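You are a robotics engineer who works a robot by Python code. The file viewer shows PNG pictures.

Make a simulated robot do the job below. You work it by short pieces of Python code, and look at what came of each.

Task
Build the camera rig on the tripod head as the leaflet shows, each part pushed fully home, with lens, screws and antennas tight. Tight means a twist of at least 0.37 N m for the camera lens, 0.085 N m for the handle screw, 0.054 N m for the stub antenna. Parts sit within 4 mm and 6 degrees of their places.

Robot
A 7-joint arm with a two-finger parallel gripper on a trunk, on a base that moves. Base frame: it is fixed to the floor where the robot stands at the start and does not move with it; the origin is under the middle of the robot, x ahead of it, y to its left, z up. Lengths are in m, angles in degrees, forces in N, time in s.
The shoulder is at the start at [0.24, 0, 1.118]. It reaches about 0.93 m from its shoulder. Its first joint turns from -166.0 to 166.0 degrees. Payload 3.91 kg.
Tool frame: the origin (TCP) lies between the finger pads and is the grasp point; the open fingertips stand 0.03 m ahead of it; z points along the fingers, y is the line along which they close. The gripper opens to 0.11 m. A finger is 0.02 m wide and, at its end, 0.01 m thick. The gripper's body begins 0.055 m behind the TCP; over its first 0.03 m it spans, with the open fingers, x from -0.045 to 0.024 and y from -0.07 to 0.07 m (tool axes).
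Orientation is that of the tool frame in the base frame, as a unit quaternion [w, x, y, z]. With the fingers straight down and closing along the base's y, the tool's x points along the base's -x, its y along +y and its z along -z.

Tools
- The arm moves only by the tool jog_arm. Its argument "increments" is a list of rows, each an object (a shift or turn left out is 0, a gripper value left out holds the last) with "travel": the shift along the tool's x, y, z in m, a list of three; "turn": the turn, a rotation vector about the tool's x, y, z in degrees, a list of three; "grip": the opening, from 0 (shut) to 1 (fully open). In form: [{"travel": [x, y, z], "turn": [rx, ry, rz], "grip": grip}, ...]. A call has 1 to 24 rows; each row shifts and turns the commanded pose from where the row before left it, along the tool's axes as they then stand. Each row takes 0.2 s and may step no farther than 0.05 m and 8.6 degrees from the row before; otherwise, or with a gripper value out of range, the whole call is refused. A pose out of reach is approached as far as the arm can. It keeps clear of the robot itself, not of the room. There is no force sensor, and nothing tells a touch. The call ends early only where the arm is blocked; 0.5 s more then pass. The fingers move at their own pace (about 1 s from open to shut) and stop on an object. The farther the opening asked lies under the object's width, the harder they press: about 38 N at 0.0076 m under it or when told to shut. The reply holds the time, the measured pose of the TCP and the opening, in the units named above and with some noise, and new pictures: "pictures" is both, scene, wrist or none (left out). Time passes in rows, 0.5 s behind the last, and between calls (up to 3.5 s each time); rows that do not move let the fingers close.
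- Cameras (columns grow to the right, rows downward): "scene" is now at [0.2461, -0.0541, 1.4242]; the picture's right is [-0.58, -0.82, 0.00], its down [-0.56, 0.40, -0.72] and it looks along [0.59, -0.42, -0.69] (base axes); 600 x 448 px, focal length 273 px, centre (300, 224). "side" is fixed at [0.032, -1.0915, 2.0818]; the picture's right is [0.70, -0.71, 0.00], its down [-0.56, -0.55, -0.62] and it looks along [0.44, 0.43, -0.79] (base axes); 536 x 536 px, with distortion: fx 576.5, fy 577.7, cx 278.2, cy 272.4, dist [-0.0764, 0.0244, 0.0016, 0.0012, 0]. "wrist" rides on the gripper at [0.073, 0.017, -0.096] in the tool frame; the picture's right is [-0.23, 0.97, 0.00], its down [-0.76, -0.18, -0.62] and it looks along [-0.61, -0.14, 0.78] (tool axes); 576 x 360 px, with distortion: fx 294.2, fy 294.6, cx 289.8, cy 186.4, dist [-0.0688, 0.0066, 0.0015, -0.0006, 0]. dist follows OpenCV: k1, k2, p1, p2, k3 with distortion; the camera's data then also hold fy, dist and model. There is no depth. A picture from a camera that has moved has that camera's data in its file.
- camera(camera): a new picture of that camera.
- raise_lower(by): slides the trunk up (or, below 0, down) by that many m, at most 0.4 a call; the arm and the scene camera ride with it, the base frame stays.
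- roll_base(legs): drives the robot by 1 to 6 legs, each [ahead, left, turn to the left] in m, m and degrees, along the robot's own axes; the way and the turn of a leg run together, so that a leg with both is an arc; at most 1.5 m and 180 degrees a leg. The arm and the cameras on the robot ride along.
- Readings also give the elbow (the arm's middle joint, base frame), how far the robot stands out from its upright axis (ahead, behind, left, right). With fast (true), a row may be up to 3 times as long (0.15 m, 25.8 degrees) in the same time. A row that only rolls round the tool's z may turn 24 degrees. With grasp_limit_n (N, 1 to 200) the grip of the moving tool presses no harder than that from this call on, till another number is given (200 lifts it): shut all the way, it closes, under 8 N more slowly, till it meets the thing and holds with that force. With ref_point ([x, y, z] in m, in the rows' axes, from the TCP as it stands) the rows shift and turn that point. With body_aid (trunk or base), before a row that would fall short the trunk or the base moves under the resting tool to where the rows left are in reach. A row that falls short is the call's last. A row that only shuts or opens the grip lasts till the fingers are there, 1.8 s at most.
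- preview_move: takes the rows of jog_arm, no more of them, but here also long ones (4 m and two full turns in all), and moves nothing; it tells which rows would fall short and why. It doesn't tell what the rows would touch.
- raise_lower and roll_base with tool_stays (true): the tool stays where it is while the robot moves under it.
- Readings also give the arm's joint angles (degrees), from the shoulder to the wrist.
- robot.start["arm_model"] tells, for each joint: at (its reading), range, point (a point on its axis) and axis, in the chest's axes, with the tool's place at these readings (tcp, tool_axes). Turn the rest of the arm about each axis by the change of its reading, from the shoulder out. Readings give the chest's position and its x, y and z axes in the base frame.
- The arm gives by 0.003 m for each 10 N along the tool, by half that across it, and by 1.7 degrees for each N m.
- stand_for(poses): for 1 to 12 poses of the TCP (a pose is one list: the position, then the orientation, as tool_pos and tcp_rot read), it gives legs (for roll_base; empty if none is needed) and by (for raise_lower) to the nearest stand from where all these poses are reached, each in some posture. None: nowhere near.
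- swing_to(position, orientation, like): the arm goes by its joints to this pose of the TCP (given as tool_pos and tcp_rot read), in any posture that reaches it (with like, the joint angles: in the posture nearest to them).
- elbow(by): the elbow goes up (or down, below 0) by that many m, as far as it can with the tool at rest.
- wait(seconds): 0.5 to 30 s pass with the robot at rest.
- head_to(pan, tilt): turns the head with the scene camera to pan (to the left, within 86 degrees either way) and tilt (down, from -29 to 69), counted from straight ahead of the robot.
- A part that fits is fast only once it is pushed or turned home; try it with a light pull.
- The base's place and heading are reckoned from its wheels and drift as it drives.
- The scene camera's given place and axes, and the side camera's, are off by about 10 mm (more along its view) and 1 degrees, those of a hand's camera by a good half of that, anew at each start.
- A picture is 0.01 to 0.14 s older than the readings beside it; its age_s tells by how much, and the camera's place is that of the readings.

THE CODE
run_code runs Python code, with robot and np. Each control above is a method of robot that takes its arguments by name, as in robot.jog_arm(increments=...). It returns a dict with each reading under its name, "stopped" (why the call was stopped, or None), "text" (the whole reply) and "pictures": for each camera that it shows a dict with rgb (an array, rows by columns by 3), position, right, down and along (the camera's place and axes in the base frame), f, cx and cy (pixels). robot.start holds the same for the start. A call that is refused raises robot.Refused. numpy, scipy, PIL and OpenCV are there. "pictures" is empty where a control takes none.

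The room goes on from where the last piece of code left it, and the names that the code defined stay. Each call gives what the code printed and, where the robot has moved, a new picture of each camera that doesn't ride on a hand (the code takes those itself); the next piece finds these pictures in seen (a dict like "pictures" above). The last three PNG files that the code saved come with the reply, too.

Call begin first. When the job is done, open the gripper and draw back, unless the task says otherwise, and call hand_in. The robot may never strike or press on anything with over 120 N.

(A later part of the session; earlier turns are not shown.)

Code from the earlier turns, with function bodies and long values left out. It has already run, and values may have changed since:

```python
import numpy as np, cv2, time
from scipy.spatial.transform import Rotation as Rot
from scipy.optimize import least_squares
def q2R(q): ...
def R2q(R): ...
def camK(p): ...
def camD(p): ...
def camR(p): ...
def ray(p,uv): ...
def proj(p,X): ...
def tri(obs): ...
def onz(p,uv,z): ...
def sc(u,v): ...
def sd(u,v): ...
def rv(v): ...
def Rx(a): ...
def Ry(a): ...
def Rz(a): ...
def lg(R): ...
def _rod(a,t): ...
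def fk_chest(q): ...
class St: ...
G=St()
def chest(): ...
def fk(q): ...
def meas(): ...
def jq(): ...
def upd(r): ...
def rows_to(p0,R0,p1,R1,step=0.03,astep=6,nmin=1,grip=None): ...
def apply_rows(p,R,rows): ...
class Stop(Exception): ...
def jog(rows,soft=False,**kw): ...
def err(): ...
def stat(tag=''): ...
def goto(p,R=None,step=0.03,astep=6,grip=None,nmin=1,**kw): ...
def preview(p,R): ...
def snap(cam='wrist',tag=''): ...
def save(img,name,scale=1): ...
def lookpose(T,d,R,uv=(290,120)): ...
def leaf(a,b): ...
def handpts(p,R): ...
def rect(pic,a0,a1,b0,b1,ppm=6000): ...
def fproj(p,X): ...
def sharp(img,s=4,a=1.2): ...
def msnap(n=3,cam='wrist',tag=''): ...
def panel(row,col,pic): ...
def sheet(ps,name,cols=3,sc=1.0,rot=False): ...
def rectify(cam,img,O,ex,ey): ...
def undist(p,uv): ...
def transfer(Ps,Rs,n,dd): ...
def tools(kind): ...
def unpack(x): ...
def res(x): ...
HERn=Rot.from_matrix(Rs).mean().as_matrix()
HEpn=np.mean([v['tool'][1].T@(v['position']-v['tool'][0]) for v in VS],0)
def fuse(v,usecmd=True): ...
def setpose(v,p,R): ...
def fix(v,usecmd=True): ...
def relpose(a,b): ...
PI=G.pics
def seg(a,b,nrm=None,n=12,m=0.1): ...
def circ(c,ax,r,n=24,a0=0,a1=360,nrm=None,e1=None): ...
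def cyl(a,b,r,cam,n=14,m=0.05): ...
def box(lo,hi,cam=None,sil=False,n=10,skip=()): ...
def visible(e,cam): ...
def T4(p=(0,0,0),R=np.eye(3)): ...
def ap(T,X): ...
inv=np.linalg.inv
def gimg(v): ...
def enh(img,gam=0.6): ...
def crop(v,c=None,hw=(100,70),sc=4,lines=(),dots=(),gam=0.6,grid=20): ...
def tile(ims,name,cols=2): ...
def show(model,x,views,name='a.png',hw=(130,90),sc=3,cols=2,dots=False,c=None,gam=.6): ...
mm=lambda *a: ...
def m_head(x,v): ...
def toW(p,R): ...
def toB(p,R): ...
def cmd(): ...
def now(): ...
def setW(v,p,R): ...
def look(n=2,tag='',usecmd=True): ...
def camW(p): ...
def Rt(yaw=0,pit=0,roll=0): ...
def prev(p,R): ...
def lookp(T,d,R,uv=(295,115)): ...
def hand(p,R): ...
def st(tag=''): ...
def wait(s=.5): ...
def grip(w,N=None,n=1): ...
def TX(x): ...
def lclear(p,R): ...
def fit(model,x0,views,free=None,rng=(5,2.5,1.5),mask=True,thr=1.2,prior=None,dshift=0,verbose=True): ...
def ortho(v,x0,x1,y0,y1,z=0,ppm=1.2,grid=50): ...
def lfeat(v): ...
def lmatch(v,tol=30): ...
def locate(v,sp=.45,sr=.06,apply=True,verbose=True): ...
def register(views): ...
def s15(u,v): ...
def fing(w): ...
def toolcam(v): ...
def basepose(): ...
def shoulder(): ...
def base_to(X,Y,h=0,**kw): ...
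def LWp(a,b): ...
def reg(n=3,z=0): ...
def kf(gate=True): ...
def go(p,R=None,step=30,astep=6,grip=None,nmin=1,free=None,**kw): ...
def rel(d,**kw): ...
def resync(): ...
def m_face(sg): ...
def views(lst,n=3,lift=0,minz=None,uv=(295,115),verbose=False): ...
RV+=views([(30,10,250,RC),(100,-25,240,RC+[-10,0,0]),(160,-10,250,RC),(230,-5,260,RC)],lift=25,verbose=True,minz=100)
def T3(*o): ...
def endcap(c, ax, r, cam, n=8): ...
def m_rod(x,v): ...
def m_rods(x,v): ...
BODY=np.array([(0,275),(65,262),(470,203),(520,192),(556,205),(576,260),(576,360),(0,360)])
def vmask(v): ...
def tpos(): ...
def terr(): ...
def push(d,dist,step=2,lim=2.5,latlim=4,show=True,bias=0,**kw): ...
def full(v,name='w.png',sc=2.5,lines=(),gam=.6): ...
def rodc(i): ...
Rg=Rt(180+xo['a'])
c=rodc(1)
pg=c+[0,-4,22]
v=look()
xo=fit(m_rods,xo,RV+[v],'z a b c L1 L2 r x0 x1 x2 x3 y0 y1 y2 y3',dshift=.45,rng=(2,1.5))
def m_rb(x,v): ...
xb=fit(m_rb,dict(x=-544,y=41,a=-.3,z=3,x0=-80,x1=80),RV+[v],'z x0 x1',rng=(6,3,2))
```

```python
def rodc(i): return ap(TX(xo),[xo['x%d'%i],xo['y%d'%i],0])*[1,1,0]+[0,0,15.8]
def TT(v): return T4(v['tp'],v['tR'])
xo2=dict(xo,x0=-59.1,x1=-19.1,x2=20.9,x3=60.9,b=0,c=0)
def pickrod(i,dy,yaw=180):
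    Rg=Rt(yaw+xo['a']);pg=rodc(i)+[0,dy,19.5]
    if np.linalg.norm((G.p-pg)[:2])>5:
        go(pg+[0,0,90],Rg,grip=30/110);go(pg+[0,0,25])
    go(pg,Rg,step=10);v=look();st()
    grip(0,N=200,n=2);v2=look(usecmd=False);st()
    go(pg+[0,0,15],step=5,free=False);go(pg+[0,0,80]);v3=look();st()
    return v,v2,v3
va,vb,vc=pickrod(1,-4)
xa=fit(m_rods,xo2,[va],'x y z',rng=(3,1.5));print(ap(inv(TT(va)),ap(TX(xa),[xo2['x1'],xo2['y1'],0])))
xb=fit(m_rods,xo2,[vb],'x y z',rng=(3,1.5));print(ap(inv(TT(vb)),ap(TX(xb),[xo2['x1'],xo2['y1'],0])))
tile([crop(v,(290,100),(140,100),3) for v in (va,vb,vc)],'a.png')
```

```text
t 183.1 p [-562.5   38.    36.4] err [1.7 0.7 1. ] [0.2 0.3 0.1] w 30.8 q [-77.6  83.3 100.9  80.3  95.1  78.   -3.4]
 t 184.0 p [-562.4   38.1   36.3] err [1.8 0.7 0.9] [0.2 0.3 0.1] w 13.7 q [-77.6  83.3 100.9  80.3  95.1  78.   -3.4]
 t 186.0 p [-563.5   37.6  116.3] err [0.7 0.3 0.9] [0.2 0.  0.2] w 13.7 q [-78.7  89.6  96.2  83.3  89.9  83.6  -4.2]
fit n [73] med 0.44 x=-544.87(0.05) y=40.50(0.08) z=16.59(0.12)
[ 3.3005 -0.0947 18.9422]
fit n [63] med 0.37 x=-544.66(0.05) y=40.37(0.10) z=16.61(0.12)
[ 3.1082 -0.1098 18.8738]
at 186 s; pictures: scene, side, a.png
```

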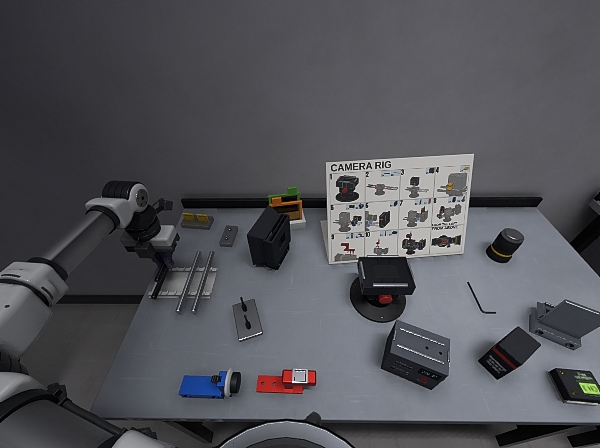

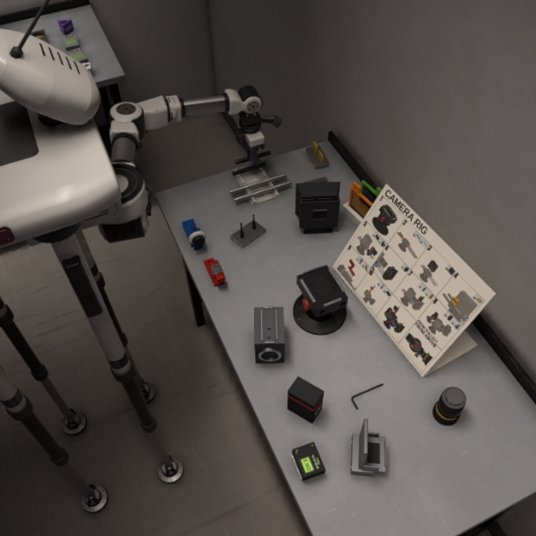

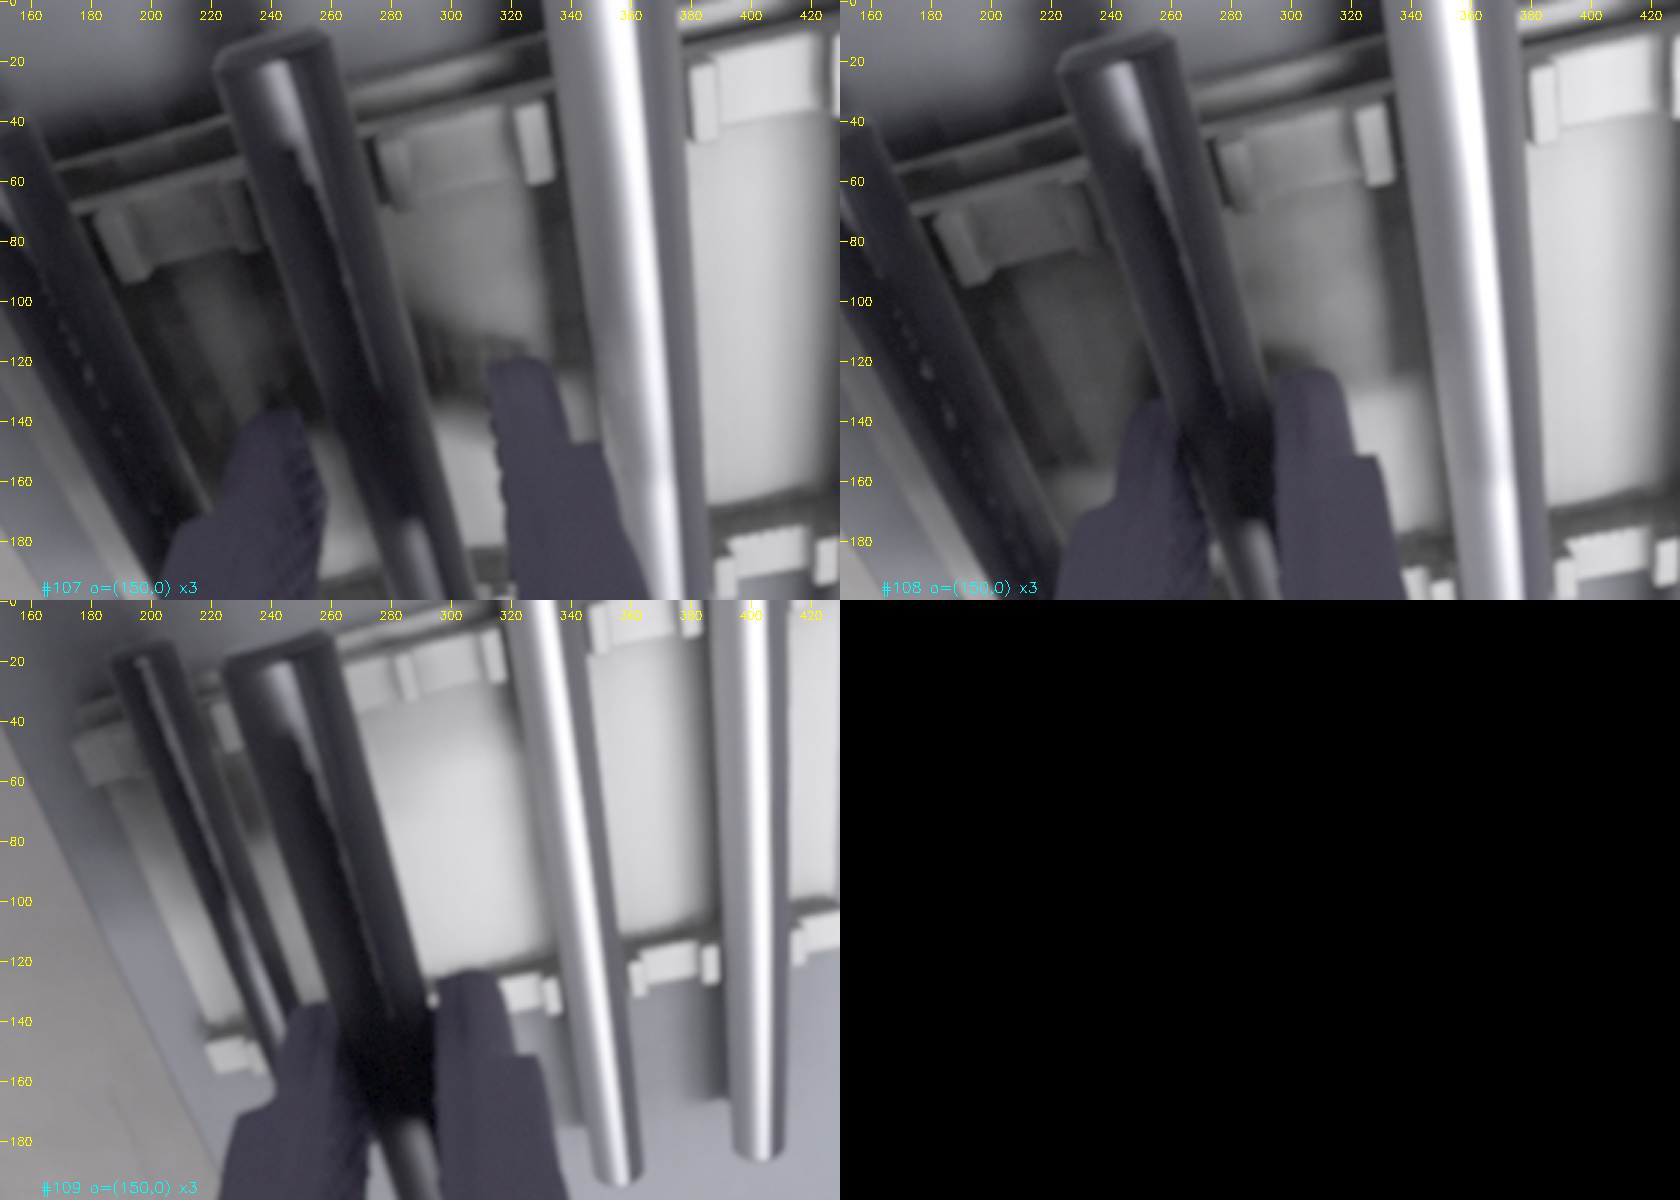

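```python
def inhand(model):
    def m(x,v):
        T,ef=model(x,v);return TT(v)@T,ef
    return m
def m_tip(x,v):
    return TX(x),lambda cam:cyl([-x['l'],0,0],[-2,0,0],x['r'],cam,24)+([endcap([0,0,0],[1,0,0],x['r']-.7,cam)] if x.get('cap',1) else [])
Trod=inv(TT(vb))@T4(ap(TX(xb),[xo2['x1'],xo2['y1']+60,0]),Rz(90+xo['a'])@Rx(180));print(Trod[:3,3],lg(Trod[:3,:3]))
go(G.p*[1,1,0]+[0,0,230]);go([-330,-40,240],Rt(130));go([-170,-20,190],Rt(90));v=look(3)
e=lg(Trod[:3,:3]);xt=dict(x=Trod[0,3],y=.3,z=18.9,a=0,b=e[1],r=7.35,l=45)
xt=fit(inhand(m_tip),xt,[v],'x y a r');show(inhand(m_tip),xt,[v],hw=(100,80),sc=4)
def place(Tobj_W,Tobj_tool):
    T=Tobj_W@inv(Tobj_tool);return T[:3,3],T[:3,:3]
HZ=95.3
p,R=place(T4([-59.3-5,30,HZ],Rx(180)),TX(xt));print(p,lg(R@Rt(90).T))
go(p+[-25,0,25],R);go(p+[-12,0,0]);go(p,step=4);print(terr());v=look();full(v)
```

```text
[63.1079 -0.0016 19.0293] [-0.2158 -0.1488  0.103 ]
fit n [56] med 0.17 x=63.56(0.06) y=0.30(0.08) a=-0.31(0.18) r=7.14(0.03)
[-127.9033   30.6492  114.0349] [ 0.0004 -0.1488 -0.3141]
(array([ 0.4972,  0.0539, -0.546 ]), array([-0.2993,  0.3157, -0.0665]))
at 194 s; pictures: scene, side, a.png, w.png
```

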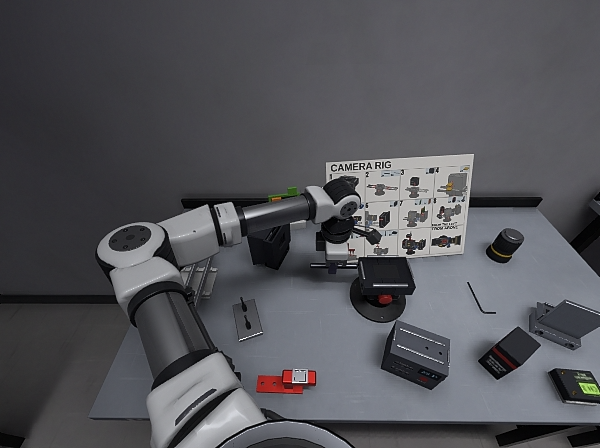

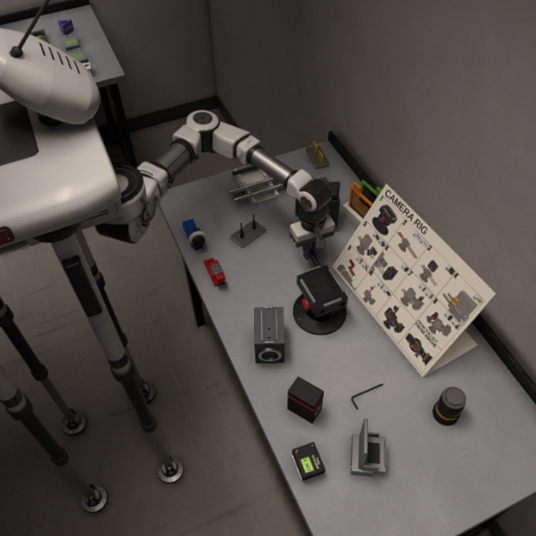

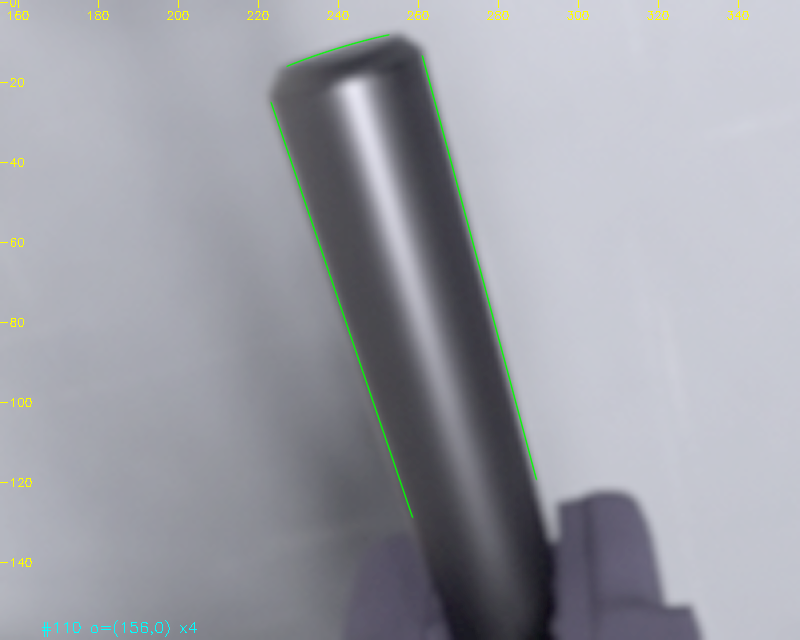

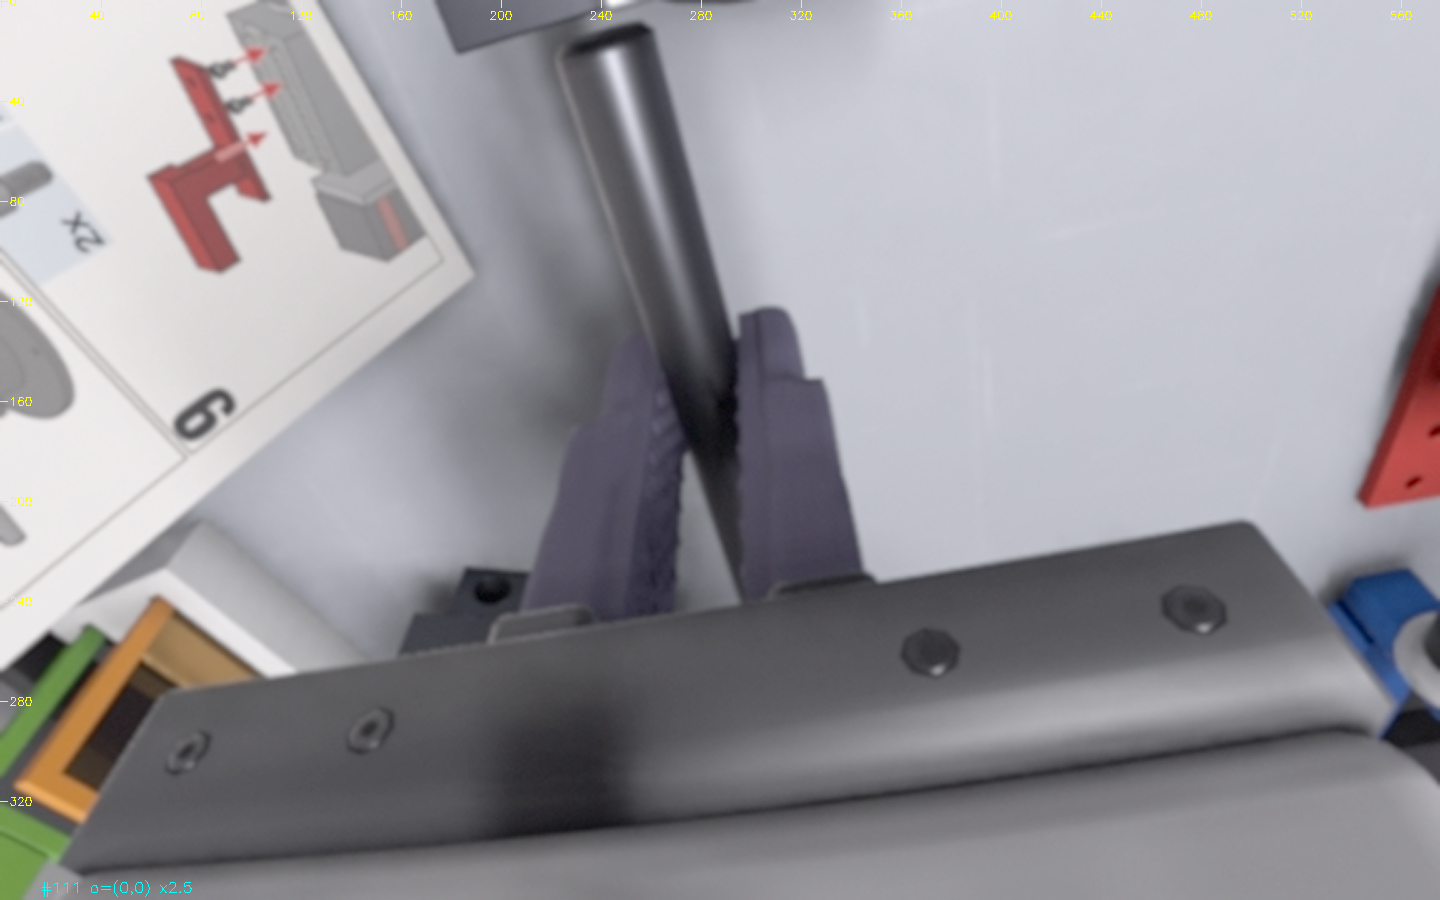

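```python
print(onz(v,(183,21.3),114.5))
ok=push([1,0,0],12,step=2)
v=look(usecmd=False);tile([crop(v,(290,100),(140,100),3)],'a.png')
```

```text
[-59.8377  44.0412 114.5   ]
s 2.0 at [-126.7   31.2  114.5] lag 0.8 lat [0.  0.6 0.4] rot [-0.3  0.3 -0. ] w 13.7
s 4.0 at [-123.6   31.6  113.3] lag -0.3 lat [ 0.   1.  -0.8] rot [-0.3  0.3 -0. ] w 13.7
s 6.0 at [-121.4   30.6  114.5] lag -0.5 lat [ 0.  -0.   0.4] rot [-0.3  0.4 -0.1] w 13.7
s 8.0 at [-120.1   31.1  114. ] lag 0.2 lat [ 0.   0.4 -0.1] rot [-0.3  0.4 -0.2] w 13.7
s 10.0 at [-117.7   31.3  113.3] lag -0.2 lat [ 0.   0.7 -0.7] rot [-0.3  0.3 -0.2] w 13.7
s 12.0 at [-117.1   31.6  114.2] lag 1.2 lat [0.  1.  0.1] rot [-0.3  0.4 -0.3] w 13.7
at 197 s; pictures: scene, side, a.png
```

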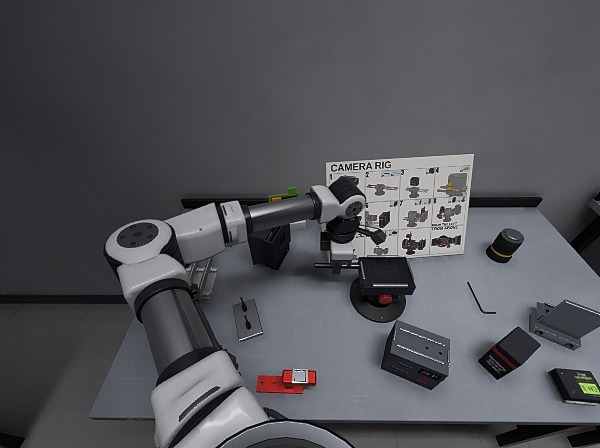

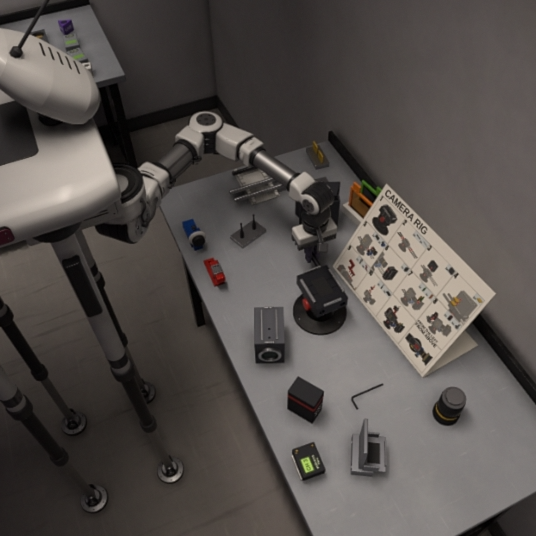

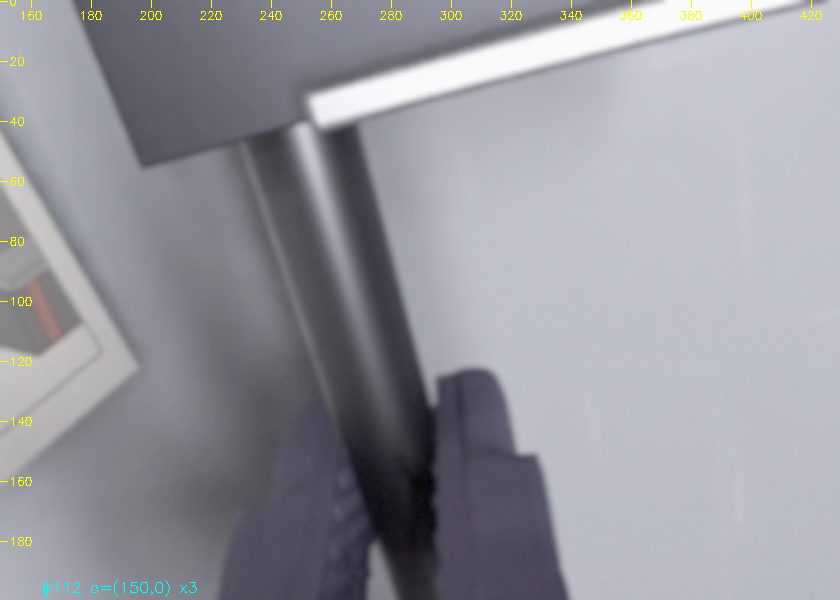

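```python
ok=push([1,0,0],27,step=4.5,lim=3)
if ok: ok=push([1,0,0],16,step=2,lim=3.5)
v=look(usecmd=False);tile([crop(v,(290,120),(140,120),3)],'a.png')
```

```text
s 4.5 at [-112.    31.1  113.5] lag 0.6 lat [ 0.   0.4 -0.5] rot [-0.3  0.3 -0.1] w 13.7
s 9.0 at [-108.1   31.4  113.5] lag 1.2 lat [ 0.   0.8 -0.5] rot [-0.3  0.3 -0.1] w 13.7
s 13.5 at [-103.7   31.1  113.9] lag 1.3 lat [ 0.   0.4 -0.2] rot [-0.3  0.3 -0.1] w 13.7
s 18.0 at [-98.9  31.2 113.9] lag 1.0 lat [ 0.   0.5 -0.1] rot [-0.3  0.3 -0.1] w 13.7
s 22.5 at [-93.8  31.3 114.3] lag 0.4 lat [0.  0.6 0.3] rot [-0.3  0.3  0. ] w 13.7
s 27.0 at [-89.4  31.2 114.1] lag 0.5 lat [0.  0.6 0. ] rot [-0.4  0.4 -0.2] w 13.7
s 2.0 at [-88.6  31.9 114.7] lag 1.7 lat [0.  1.3 0.7] rot [-0.4  0.3 -0.1] w 13.7
s 4.0 at [-86.4  30.6 113.7] lag 1.5 lat [ 0.  -0.  -0.3] rot [-0.2  0.3 -0.1] w 13.7
s 6.0 at [-84.9  30.2 113.8] lag 2.0 lat [ 0.  -0.4 -0.2] rot [-0.3  0.3 -0.1] w 13.7
s 8.0 at [-82.7  30.8 114.6] lag 1.8 lat [0.  0.2 0.5] rot [-0.4  0.4 -0.1] w 13.7
s 10.0 at [-79.9  30.6 114.2] lag 1.0 lat [ 0.  -0.   0.1] rot [-0.2  0.3 -0. ] w 13.7
s 12.0 at [-78.5  30.1 114.3] lag 1.6 lat [ 0.  -0.5  0.2] rot [-0.3  0.2  0.1] w 13.7
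s 14.0 at [-78.4  30.2 114.2] lag 3.5 lat [ 0.  -0.5  0.2] rot [-0.4  0.3  0.1] w 13.7
at 205 s; pictures: scene, side, a.png
```

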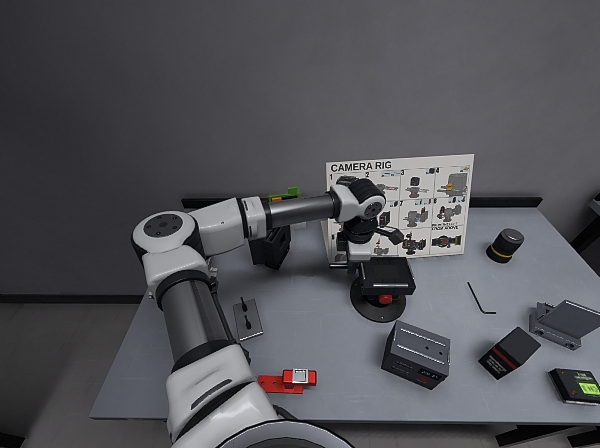

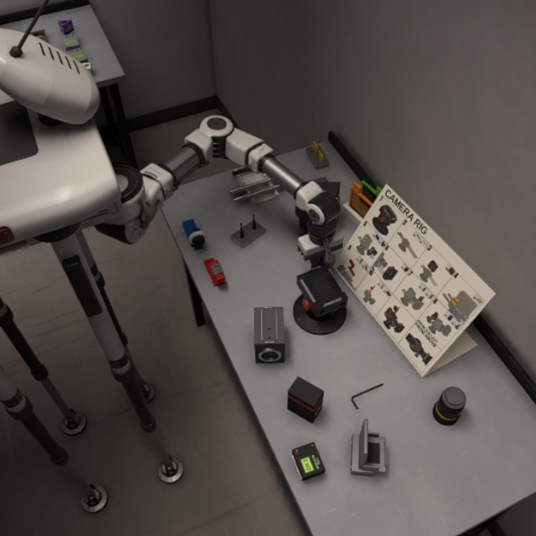

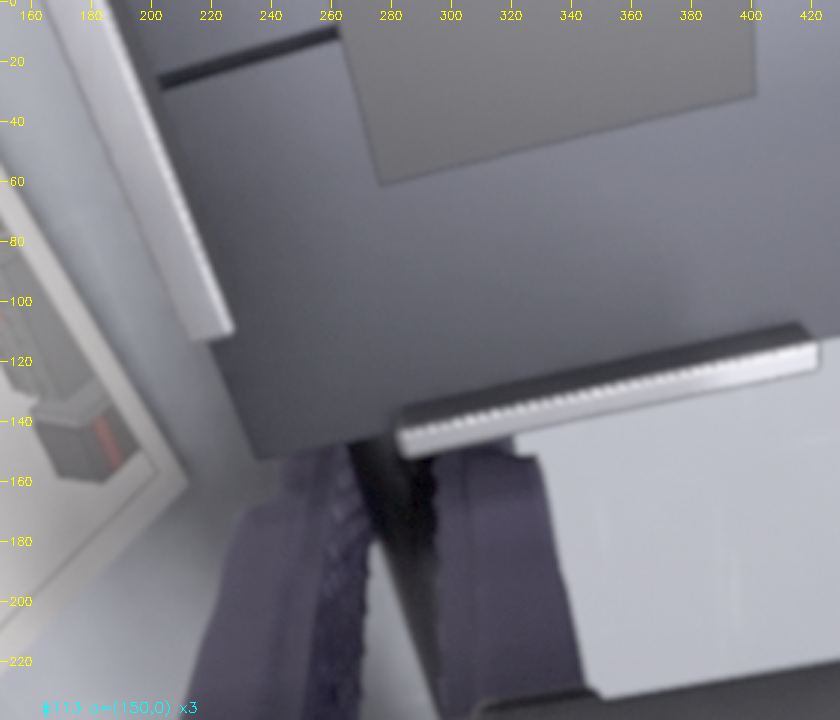

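```python
def vshift(a,b,z,roi=None,ax=(0,1)):
    """tool translation from a to b, from features on the plane z"""
    ga=cv2.cvtColor(a['rgb'],cv2.COLOR_RGB2GRAY);gb=cv2.cvtColor(b['rgb'],cv2.COLOR_RGB2GRAY)
    m=cv2.erode(vmask(a),np.ones((15,15),np.uint8))
    if roi is not None:
        mm_=np.zeros_like(m);cv2.fillConvexPoly(mm_,cv2.convexHull(fproj(a,np.array([[x,y,z] for x in roi[:2] for y in roi[2:]])).astype(np.int32)),255);m&=cv2.dilate(mm_,np.ones((9,9),np.uint8))
    pts=cv2.goodFeaturesToTrack(ga,40,0.03,8,mask=m,blockSize=5)[:,0]
    q,s,e=cv2.calcOpticalFlowPyrLK(ga,gb,pts,None,winSize=(15,15),maxLevel=2);ok=s.ravel()>0
    X=np.array([onz(a,u,z) for u in pts[ok]]);ax=list(ax)
    def res(x):
        d=np.zeros(3);d[ax]=x;return (fproj(a,X-d)-q[ok]).ravel()
    return least_squares(res,np.zeros(len(ax)),loss='cauchy',f_scale=.2).x.round(2)
v0=v
for dx in (1,-4.5,-1,-1,-1):
    rel([dx,0,0],free=False);v=look(usecmd=False);print(G.p[0].round(1),v['tp'].round(1),vshift(v0,v,116,(-60,0,-45,45)))
```

```text
-73.9 [-79.1  29.6 114.6] [ 0.   -0.02]
-78.4 [-79.1  29.6 114.5] [0.03 0.01]
-79.4 [-79.1  29.6 114.5] [0.02 0.  ]
-80.4 [-79.   29.6 114.4] [0.01 0.01]
-81.4 [-78.9  29.8 113.8] [ 0.02 -0.01]
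at 207 s; pictures: scene, side
```

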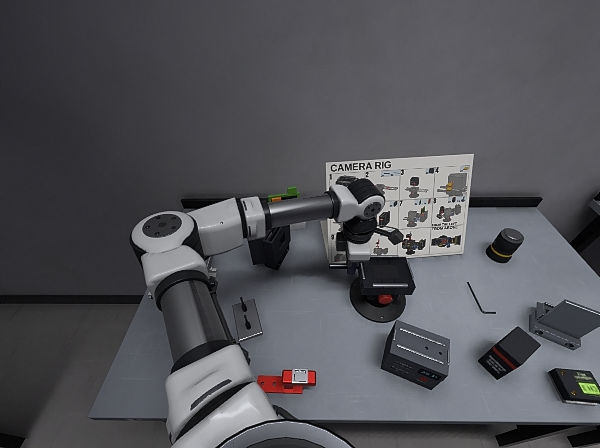

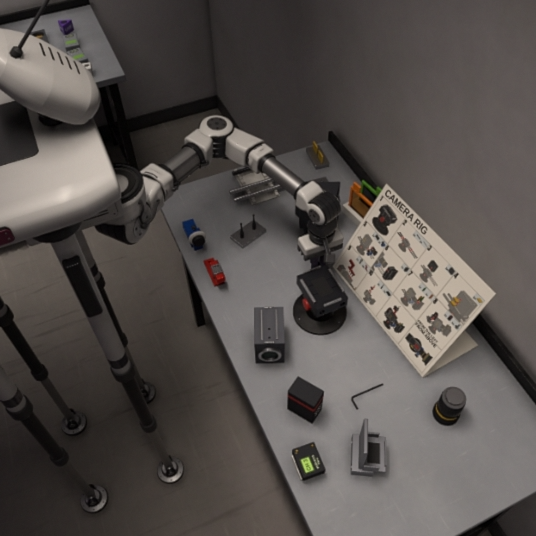

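```python
rel([2.6,0,0],free=False);grip(30,n=2);rel([-5,0,40],step=10);go([-150,0,230]);go([-330,-40,240],Rt(130));go([-520,0,230],Rt(180))
def m_rods2(keep):
    def m(x,v):
        T,ef=m_rods(x,v)
        return T,lambda cam:[e for k,e in enumerate(ef(cam)) if k//4 in keep]
    return m
va,vb,vc=pickrod(0,-4)
xa=fit(m_rods2([0,2,3]),xo2,[va],'x y z',rng=(3,1.5));ra=ap(inv(TT(va)),ap(TX(xa),[xo2['x0'],xo2['y0'],0]));print(ra,ap(inv(TT(va)),rodc(0)),ap(inv(TT(vb)),rodc(0)))
Trod=inv(TT(vb))@T4(rodc(0)+[0,60,0],Rz(90+xo['a'])@Rx(180));print(Trod[:3,3],lg(Trod[:3,:3]))
go(G.p*[1,1,0]+[0,0,230]);go([-330,-40,240],Rt(130));go([-190,-50,190],Rt(90));v=look(3)
e=lg(Trod[:3,:3]);xt=dict(x=Trod[0,3],y=.3,z=(Trod[2,3]+ra[2]+Trod[2,3]-ap(inv(TT(vb)),rodc(0))[2])/2,a=0,b=e[1],r=7.14,l=45)
xt=fit(inhand(m_tip),xt,[v],'x y a r');print(xt);show(inhand(m_tip),xt,[v],hw=(100,80),sc=3)
p,R=place(T4([-59.3-5,-30,HZ],Rx(180)),TX(xt));print(p,lg(R@Rt(90).T))
go(p+[-25,0,25],R);go(p+[-12,0,0]);go(p,step=4);print(terr());v=look();tile([crop(v,(290,100),(200,100),2.5)],'b.png')
```

```text
t 218.5 p [-606.2   38.3   35.7] err [-1.7  0.7  0.3] [-0.1 -0.   0.1] w 29.7 q [-76.9  83.4  99.1  72.6  93.6  79.4   4. ]
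 t 219.5 p [-605.9   38.5   35.7] err [-1.4  0.8  0.3] [-0.1 -0.   0.1] w 13.6 q [-76.9  83.4  99.1  72.6  93.6  79.4   4. ]
 t 221.5 p [-603.8   36.   116. ] err [ 0.6 -1.4  0.6] [ 0.  -0.   0.1] w 13.6 q [-78.4  88.8  95.4  76.2  89.9  84.5   2.7]
fit n [51] med 0.48 x=-544.83(0.09) y=40.68(0.54) z=16.75(0.16)
[ 2.9779  2.5948 19.1021] [ 3.2993  2.1296 20.0495] [ 2.9507  2.5509 20.2638]
[62.95    2.2659 20.2577] [0.0462 0.0055 0.0277]
fit n [56] med 0.18 x=62.61(0.07) y=0.27(0.07) a=-0.19(0.18) r=7.19(0.03)
{'x': 62.60792208223561, 'y': 0.2695794086094933, 'z': np.float64(19.676898155712998), 'a': -0.19302016532413754, 'b': np.float64(0.0055188213221378235), 'r': 7.186046525480017, 'l': 45}
[-126.9048  -29.5195  114.9829] [-0.      0.0055 -0.193 ]
(array([-1.8854, -0.4032, -0.0057]), array([-0.1644,  0.1901,  0.0291]))
at 230 s; pictures: scene, side, a.png, b.png
```

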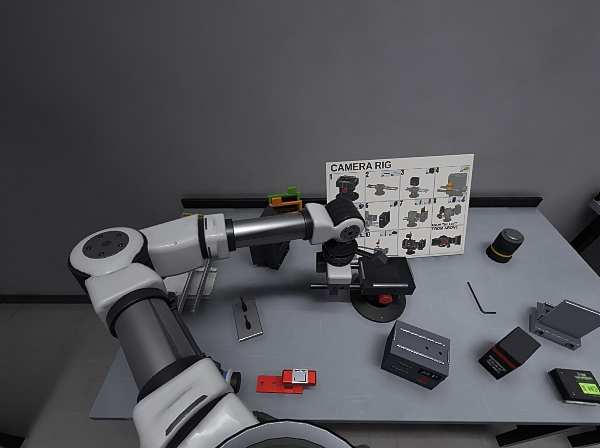

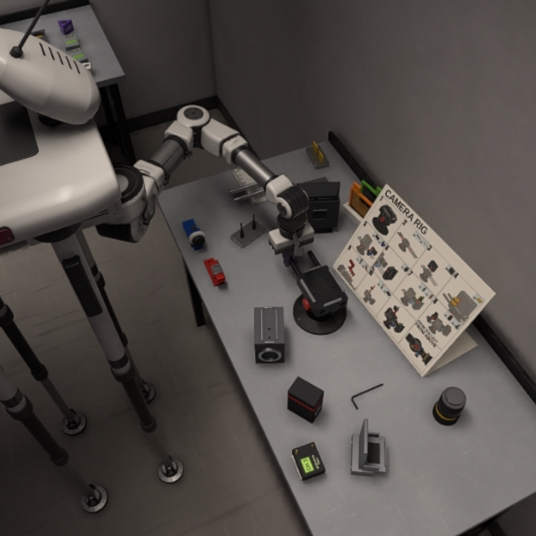

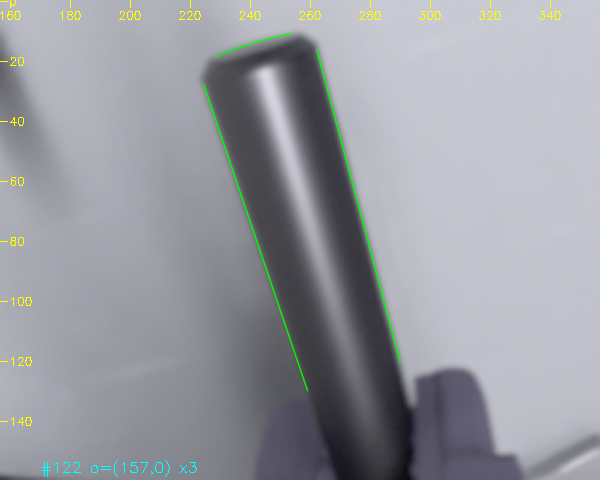

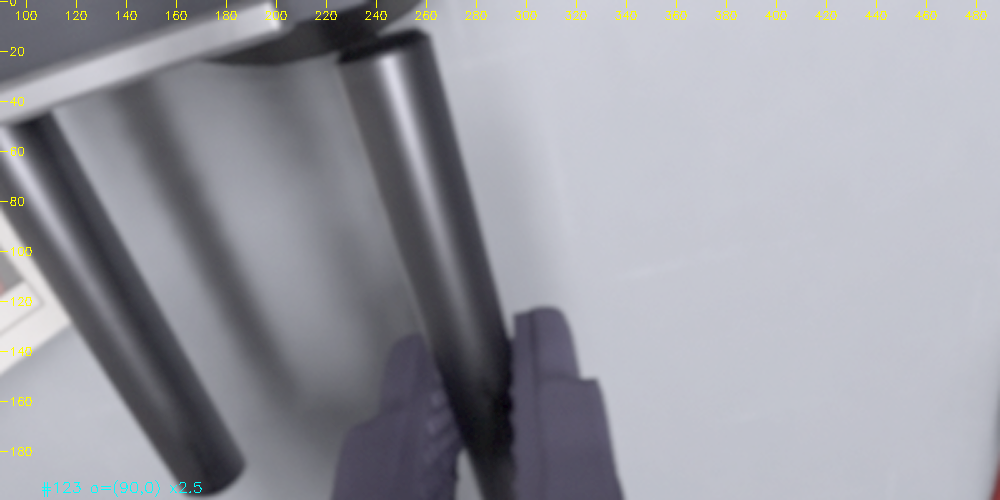

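```python
rel([0,0,-.5])
ok=push([1,0,0],14,step=2,lim=3)
if ok: ok=push([1,0,0],30,step=5,lim=3.2)
if ok: ok=push([1,0,0],14,step=2,lim=3.7)
v0=look(usecmd=False);print(v0['tp'],v0['tp'][0]+xt['x']+59.3)
tile([crop(v0,(290,120),(140,120),2.5)],'a.png')
```

```text
s 2.0 at [-125.9  -30.6  113.8] lag 1.0 lat [ 0.  -1.  -0.6] rot [-0.2  0.2 -0. ] w 13.6
s 4.0 at [-124.3  -29.   114. ] lag 1.4 lat [ 0.   0.5 -0.5] rot [-0.1  0.2 -0.1] w 13.6
s 6.0 at [-121.9  -30.4  113.6] lag 1.0 lat [ 0.  -0.9 -0.9] rot [-0.2  0.2 -0. ] w 13.6
s 8.0 at [-119.6  -29.5  114.3] lag 0.7 lat [ 0.   0.  -0.2] rot [-0.2  0.1 -0. ] w 13.6
s 10.0 at [-117.7  -29.2  113.9] lag 0.8 lat [ 0.   0.3 -0.5] rot [-0.2  0.1 -0.1] w 13.6
s 12.0 at [-115.3  -29.9  113.7] lag 0.4 lat [ 0.  -0.4 -0.7] rot [-0.2  0.1 -0. ] w 13.6
s 14.0 at [-113.4  -29.6  113.7] lag 0.4 lat [ 0.  -0.1 -0.7] rot [-0.2  0.1 -0. ] w 13.6
s 5.0 at [-108.2  -29.8  113.6] lag 0.3 lat [ 0.  -0.3 -0.9] rot [-0.2  0.2 -0.1] w 13.6
s 10.0 at [-104.8  -29.9  114.6] lag 1.9 lat [ 0.  -0.4  0.1] rot [-0.2  0.   0.1] w 13.6
s 15.0 at [-98.2 -29.9 113.8] lag 0.3 lat [ 0.  -0.4 -0.6] rot [-0.2  0.1  0. ] w 13.6
s 20.0 at [-93.9 -29.5 114.7] lag 1.0 lat [0.  0.1 0.2] rot [-0.2  0.1 -0. ] w 13.6
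s 25.0 at [-90.  -29.5 114.8] lag 2.1 lat [ 0.  -0.   0.3] rot [-0.1 -0.  -0.1] w 13.6
s 30.0 at [-84.  -29.4 114.3] lag 1.1 lat [ 0.   0.1 -0.2] rot [-0.1  0.   0. ] w 13.6
s 2.0 at [-81.5 -28.9 113. ] lag 0.6 lat [ 0.   0.6 -1.5] rot [-0.1 -0.1  0.1] w 13.6
s 4.0 at [-79.4 -29.5 113.9] lag 0.5 lat [ 0.   0.1 -0.5] rot [-0.1 -0.1  0. ] w 13.6
s 6.0 at [-78.  -29.8 114.2] lag 1.1 lat [ 0.  -0.3 -0.3] rot [-0.2 -0.1 -0. ] w 13.6
s 8.0 at [-77.5 -29.6 114.6] lag 2.6 lat [ 0.  -0.1  0.1] rot [-0.2  0.1  0.2] w 13.6
s 10.0 at [-77.5 -29.6 114.7] lag 4.6 lat [ 0.  -0.1  0.2] rot [-0.2  0.3  0.1] w 13.6
[-77.4929 -29.6186 114.6767] 44.41498440336314
at 240 s; pictures: scene, side, a.png
```

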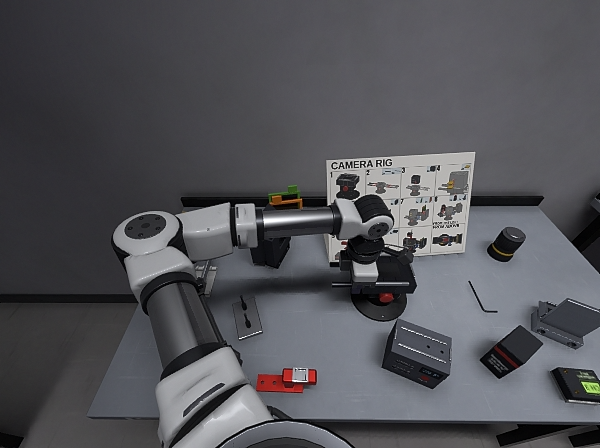

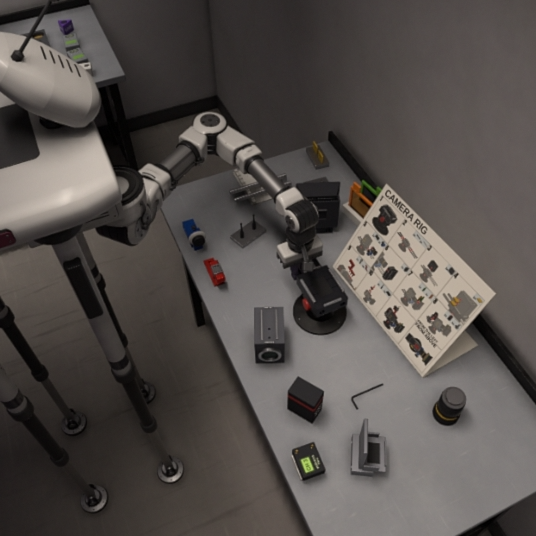

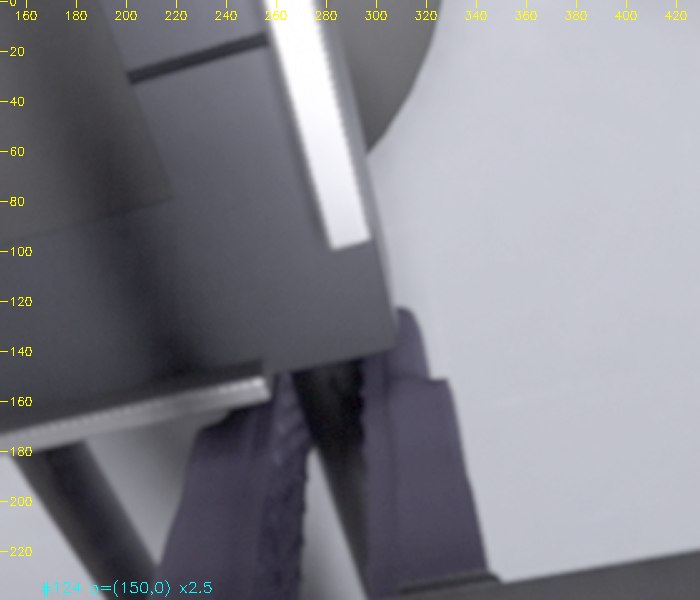

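```python
def pulltest(d,amt,z,roi):
    d=np.array(d,float);v0=look(usecmd=False);lagv=(G.p-v0['tp'])@d
    p0=G.p-d*lagv
    go(p0,free=False,step=3);go(p0-d*amt,free=False,step=2);v=look(usecmd=False)
    try: s=vshift(v0,v,z,roi,ax=(0,1) if abs(d[2])<.5 else (0,1,2))
    except Exception as e: s=str(e)
    print('pull',amt,'moved',(v['tp']-v0['tp']).round(1),'seen',s);go(p0,free=False,step=3)
pulltest([1,0,0],2.2,116,(-60,0,-45,45))
grip(30,n=2);rel([-5,0,40],step=10);go([-150,-20,230]);go([-330,-40,240],Rt(130));go([-480,0,230],Rt(180))
def long_rod(i,keep):
    global xt
    va,vb,vc=pickrod(i,-15)
    xa=fit(m_rods2(keep),dict(xo2,r=7.2),[va],'x z',rng=(3,1.5)) if len(keep)>1 else None
    Trod=inv(TT(vb))@T4(rodc(i)+[0,60,0],Rz(90+xo['a'])@Rx(180));print(Trod[:3,3],lg(Trod[:3,:3]),ap(inv(TT(va)),rodc(i)))
    go(G.p*[1,1,0]+[0,0,240]);go([-330,-60,250],Rt(130));go([-200,-110,230],Rt(90));v=look(3)
    e=lg(Trod[:3,:3]);xt=dict(x=Trod[0,3],y=.3,z=Trod[2,3]-.6,a=0,b=e[1],r=7.14,l=57,cap=0)
    xt=fit(inhand(m_tip),xt,[v],'y a r');print(xt);show(inhand(m_tip),xt,[v],hw=(100,80),sc=3)
    return v
v=long_rod(3,[2,3])
```

```text
pull 2.2 moved [-0.1 -0.1 -0.1] seen [-0.04 -0.04]
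 t 253.2 p [-483.7   25.7   36.3] err [ 0.1 -0.6  0.9] [0.1 0.  0.2] w 29.6 q [-78.2  85.8 103.3  94.2  95.4  77.  -16.7]
 t 254.1 p [-483.8   25.8   36.3] err [ 0.1 -0.5  0.9] [0.1 0.  0.2] w 13.5 q [-78.2  85.8 103.3  94.2  95.4  77.  -16.7]
 t 256.2 p [-484.4   27.2  115.5] err [-0.6  0.8  0.2] [0.2 0.  0.2] w 13.5 q [-79.3  92.   97.4  97.   89.   82.3 -17.1]
fit n [26] med 0.62 x=-543.99(0.21) z=17.08(0.67)
[75.852   0.916  20.2848] [-0.0814 -0.1324  0.2181] [15.6643  0.7192 20.0095]
fit n [41] med 0.05 y=0.37(0.11) a=0.15(0.17) r=7.42(0.06)
{'x': np.float64(75.85198206039325), 'y': 0.3728770701444097, 'z': np.float64(19.68483769722204), 'a': 0.15258181676962654, 'b': np.float64(-0.13237813733946002), 'r': 7.422717957755047, 'l': 57, 'cap': 0}
at 262 s; pictures: scene, side, a.png
```

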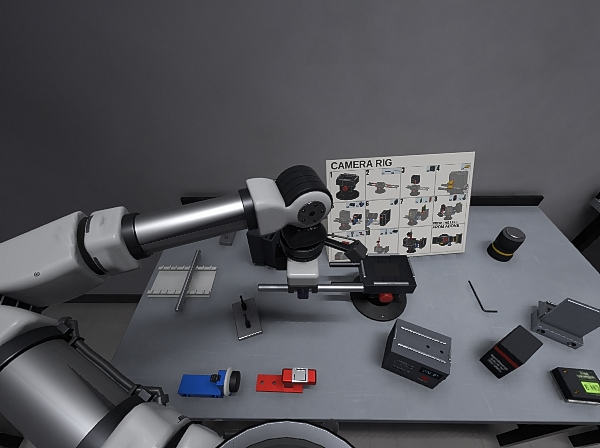

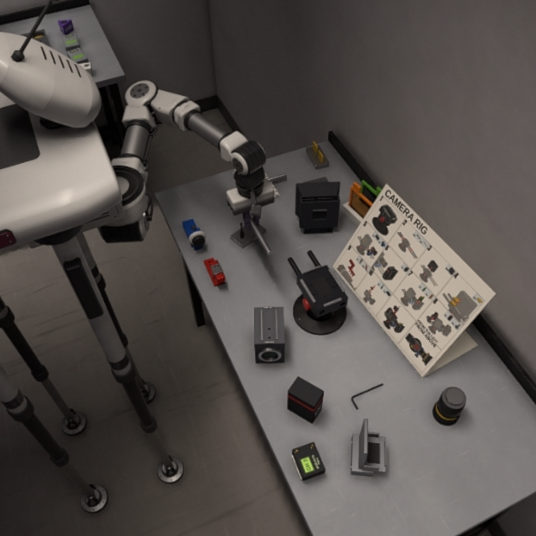

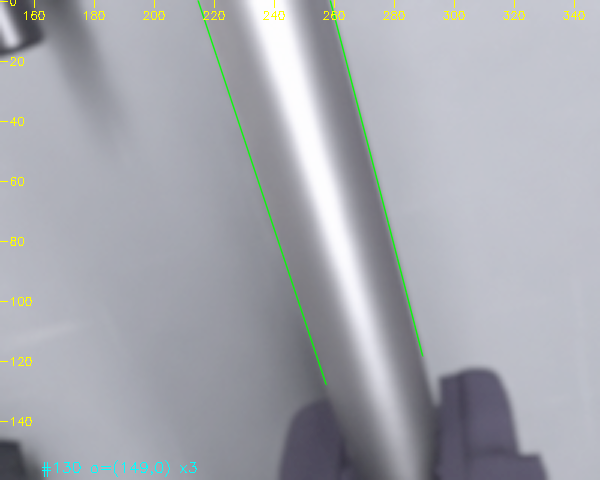

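```python
def ins_right(Y):
    Tt=TX(dict(xt,y=.35,a=0))@T4([-160,0,0])
    p,R=place(T4([59.5+5,Y,95.5],Rx(180)),Tt);print(p,lg(R@Rt(90).T))
    go([p[0]+25,p[1]-20,230],R);go(p+[25,0,40]);go(p+[20,0,10]);go(p+[12,0,0]);go(p,step=4);print(terr())
    ok=push([-1,0,0],14,step=2,lim=3)
    if ok: ok=push([-1,0,0],30,step=5,lim=3.2)
    if ok: ok=push([-1,0,0],14,step=2,lim=3.7)
    v0=look(usecmd=False);print(v0['tp'],59.5-(TT(v0)@Tt)[0,3])
ins_right(30)
```

```text
[148.6027  30.35   115.0095] [-0.     -0.1324  0.    ]
(array([-0.7021,  0.6435, -0.9964]), array([ 0.0505,  0.2726, -0.1204]))
s 2.0 at [145.4  31.2 113.9] lag -1.2 lat [ 0.   0.8 -1.1] rot [ 0.1  0.3 -0.1] w 13.5
s 4.0 at [143.7  30.2 114.1] lag -0.9 lat [ 0.  -0.1 -0.9] rot [0.  0.3 0. ] w 13.5
s 6.0 at [140.7  30.5 114.1] lag -1.9 lat [ 0.   0.2 -1. ] rot [-0.   0.3 -0.1] w 13.5
s 8.0 at [139.9  30.2 113.7] lag -0.7 lat [ 0.  -0.2 -1.3] rot [ 0.   0.3 -0.1] w 13.5
s 10.0 at [136.3  30.5 114.4] lag -2.3 lat [ 0.   0.1 -0.6] rot [ 0.   0.2 -0. ] w 13.5
s 12.0 at [135.1  31.  115.2] lag -1.5 lat [0.  0.7 0.2] rot [ 0.   0.3 -0.1] w 13.5
s 14.0 at [134.   30.4 114.4] lag -0.6 lat [ 0.   0.  -0.6] rot [ 0.   0.4 -0.1] w 13.5
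s 5.0 at [129.3  29.9 113.5] lag -0.3 lat [ 0.  -0.4 -1.5] rot [-0.   0.4 -0.1] w 13.5
s 10.0 at [123.3  30.9 114.5] lag -1.3 lat [ 0.   0.6 -0.5] rot [0.  0.3 0. ] w 13.5
s 15.0 at [118.1  31.2 114.2] lag -1.5 lat [ 0.   0.9 -0.8] rot [-0.   0.3  0.2] w 13.5
s 20.0 at [114.2  30.6 115.5] lag -0.4 lat [0.  0.2 0.5] rot [-0.   0.2  0.1] w 13.5
s 25.0 at [108.3  30.6 113.3] lag -1.3 lat [ 0.   0.3 -1.8] rot [-0.1  0.2  0.1] w 13.5
s 30.0 at [104.3  30.8 114.8] lag -0.3 lat [ 0.   0.5 -0.2] rot [-0.   0.4  0. ] w 13.5
s 2.0 at [101.5  30.8 113.4] lag -1.1 lat [ 0.   0.4 -1.7] rot [-0.   0.3 -0. ] w 13.5
s 4.0 at [100.9  29.9 114.6] lag 0.2 lat [ 0.  -0.4 -0.4] rot [ 0.   0.  -0.1] w 13.5
s 6.0 at [100.9  29.9 114.6] lag 2.3 lat [ 0.  -0.4 -0.4] rot [ 0.   0.  -0.1] w 13.5
s 8.0 at [101.1  30.5 114.7] lag 4.5 lat [ 0.   0.2 -0.3] rot [ 0.1 -0.  -0.1] w 13.6
[101.0798  30.5303 114.7121] 42.514072144882064
at 279 s; pictures: scene, side
```

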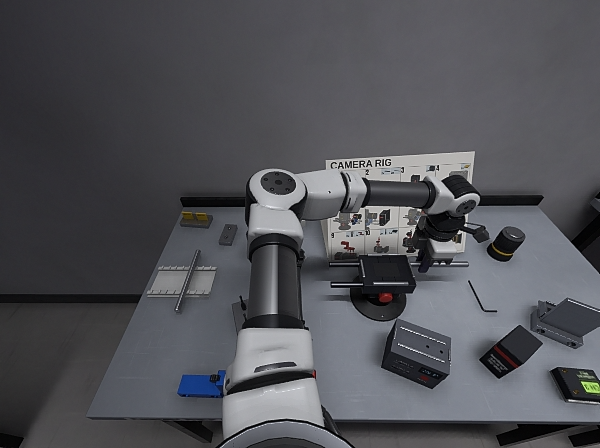

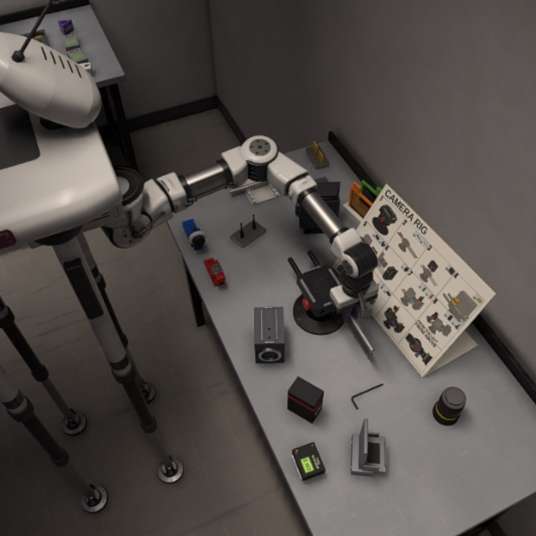

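```python
for uv in [(259.5,68),(266,96),(309.5,56),(314,87)]: print(onz(PI[83],uv,114.7))
for uv in [(318,109),(344,103.5),(324,147.5),(350,142.5)]: print(onz(PI[86],uv,114.7))
pulltest([-1,0,0],2.2,116,(0,60,-45,45))
v=look(usecmd=False);full(v)
```

```text
[ 14.64  -35.411 114.7  ]
[ 14.6736 -19.1154 114.7   ]
[-14.6954 -36.1969 114.7   ]
[-14.3661 -18.8493 114.7   ]
[ 14.7835 -19.5275 114.7   ]
[ 15.2392 -37.1033 114.7   ]
[-14.3389 -19.4172 114.7   ]
[-13.9291 -38.2651 114.7   ]
pull 2.2 moved [-0.1  0.2 -0.1] seen 'NoneType' object is not subscriptable
at 280 s; pictures: scene, side, w.png
```

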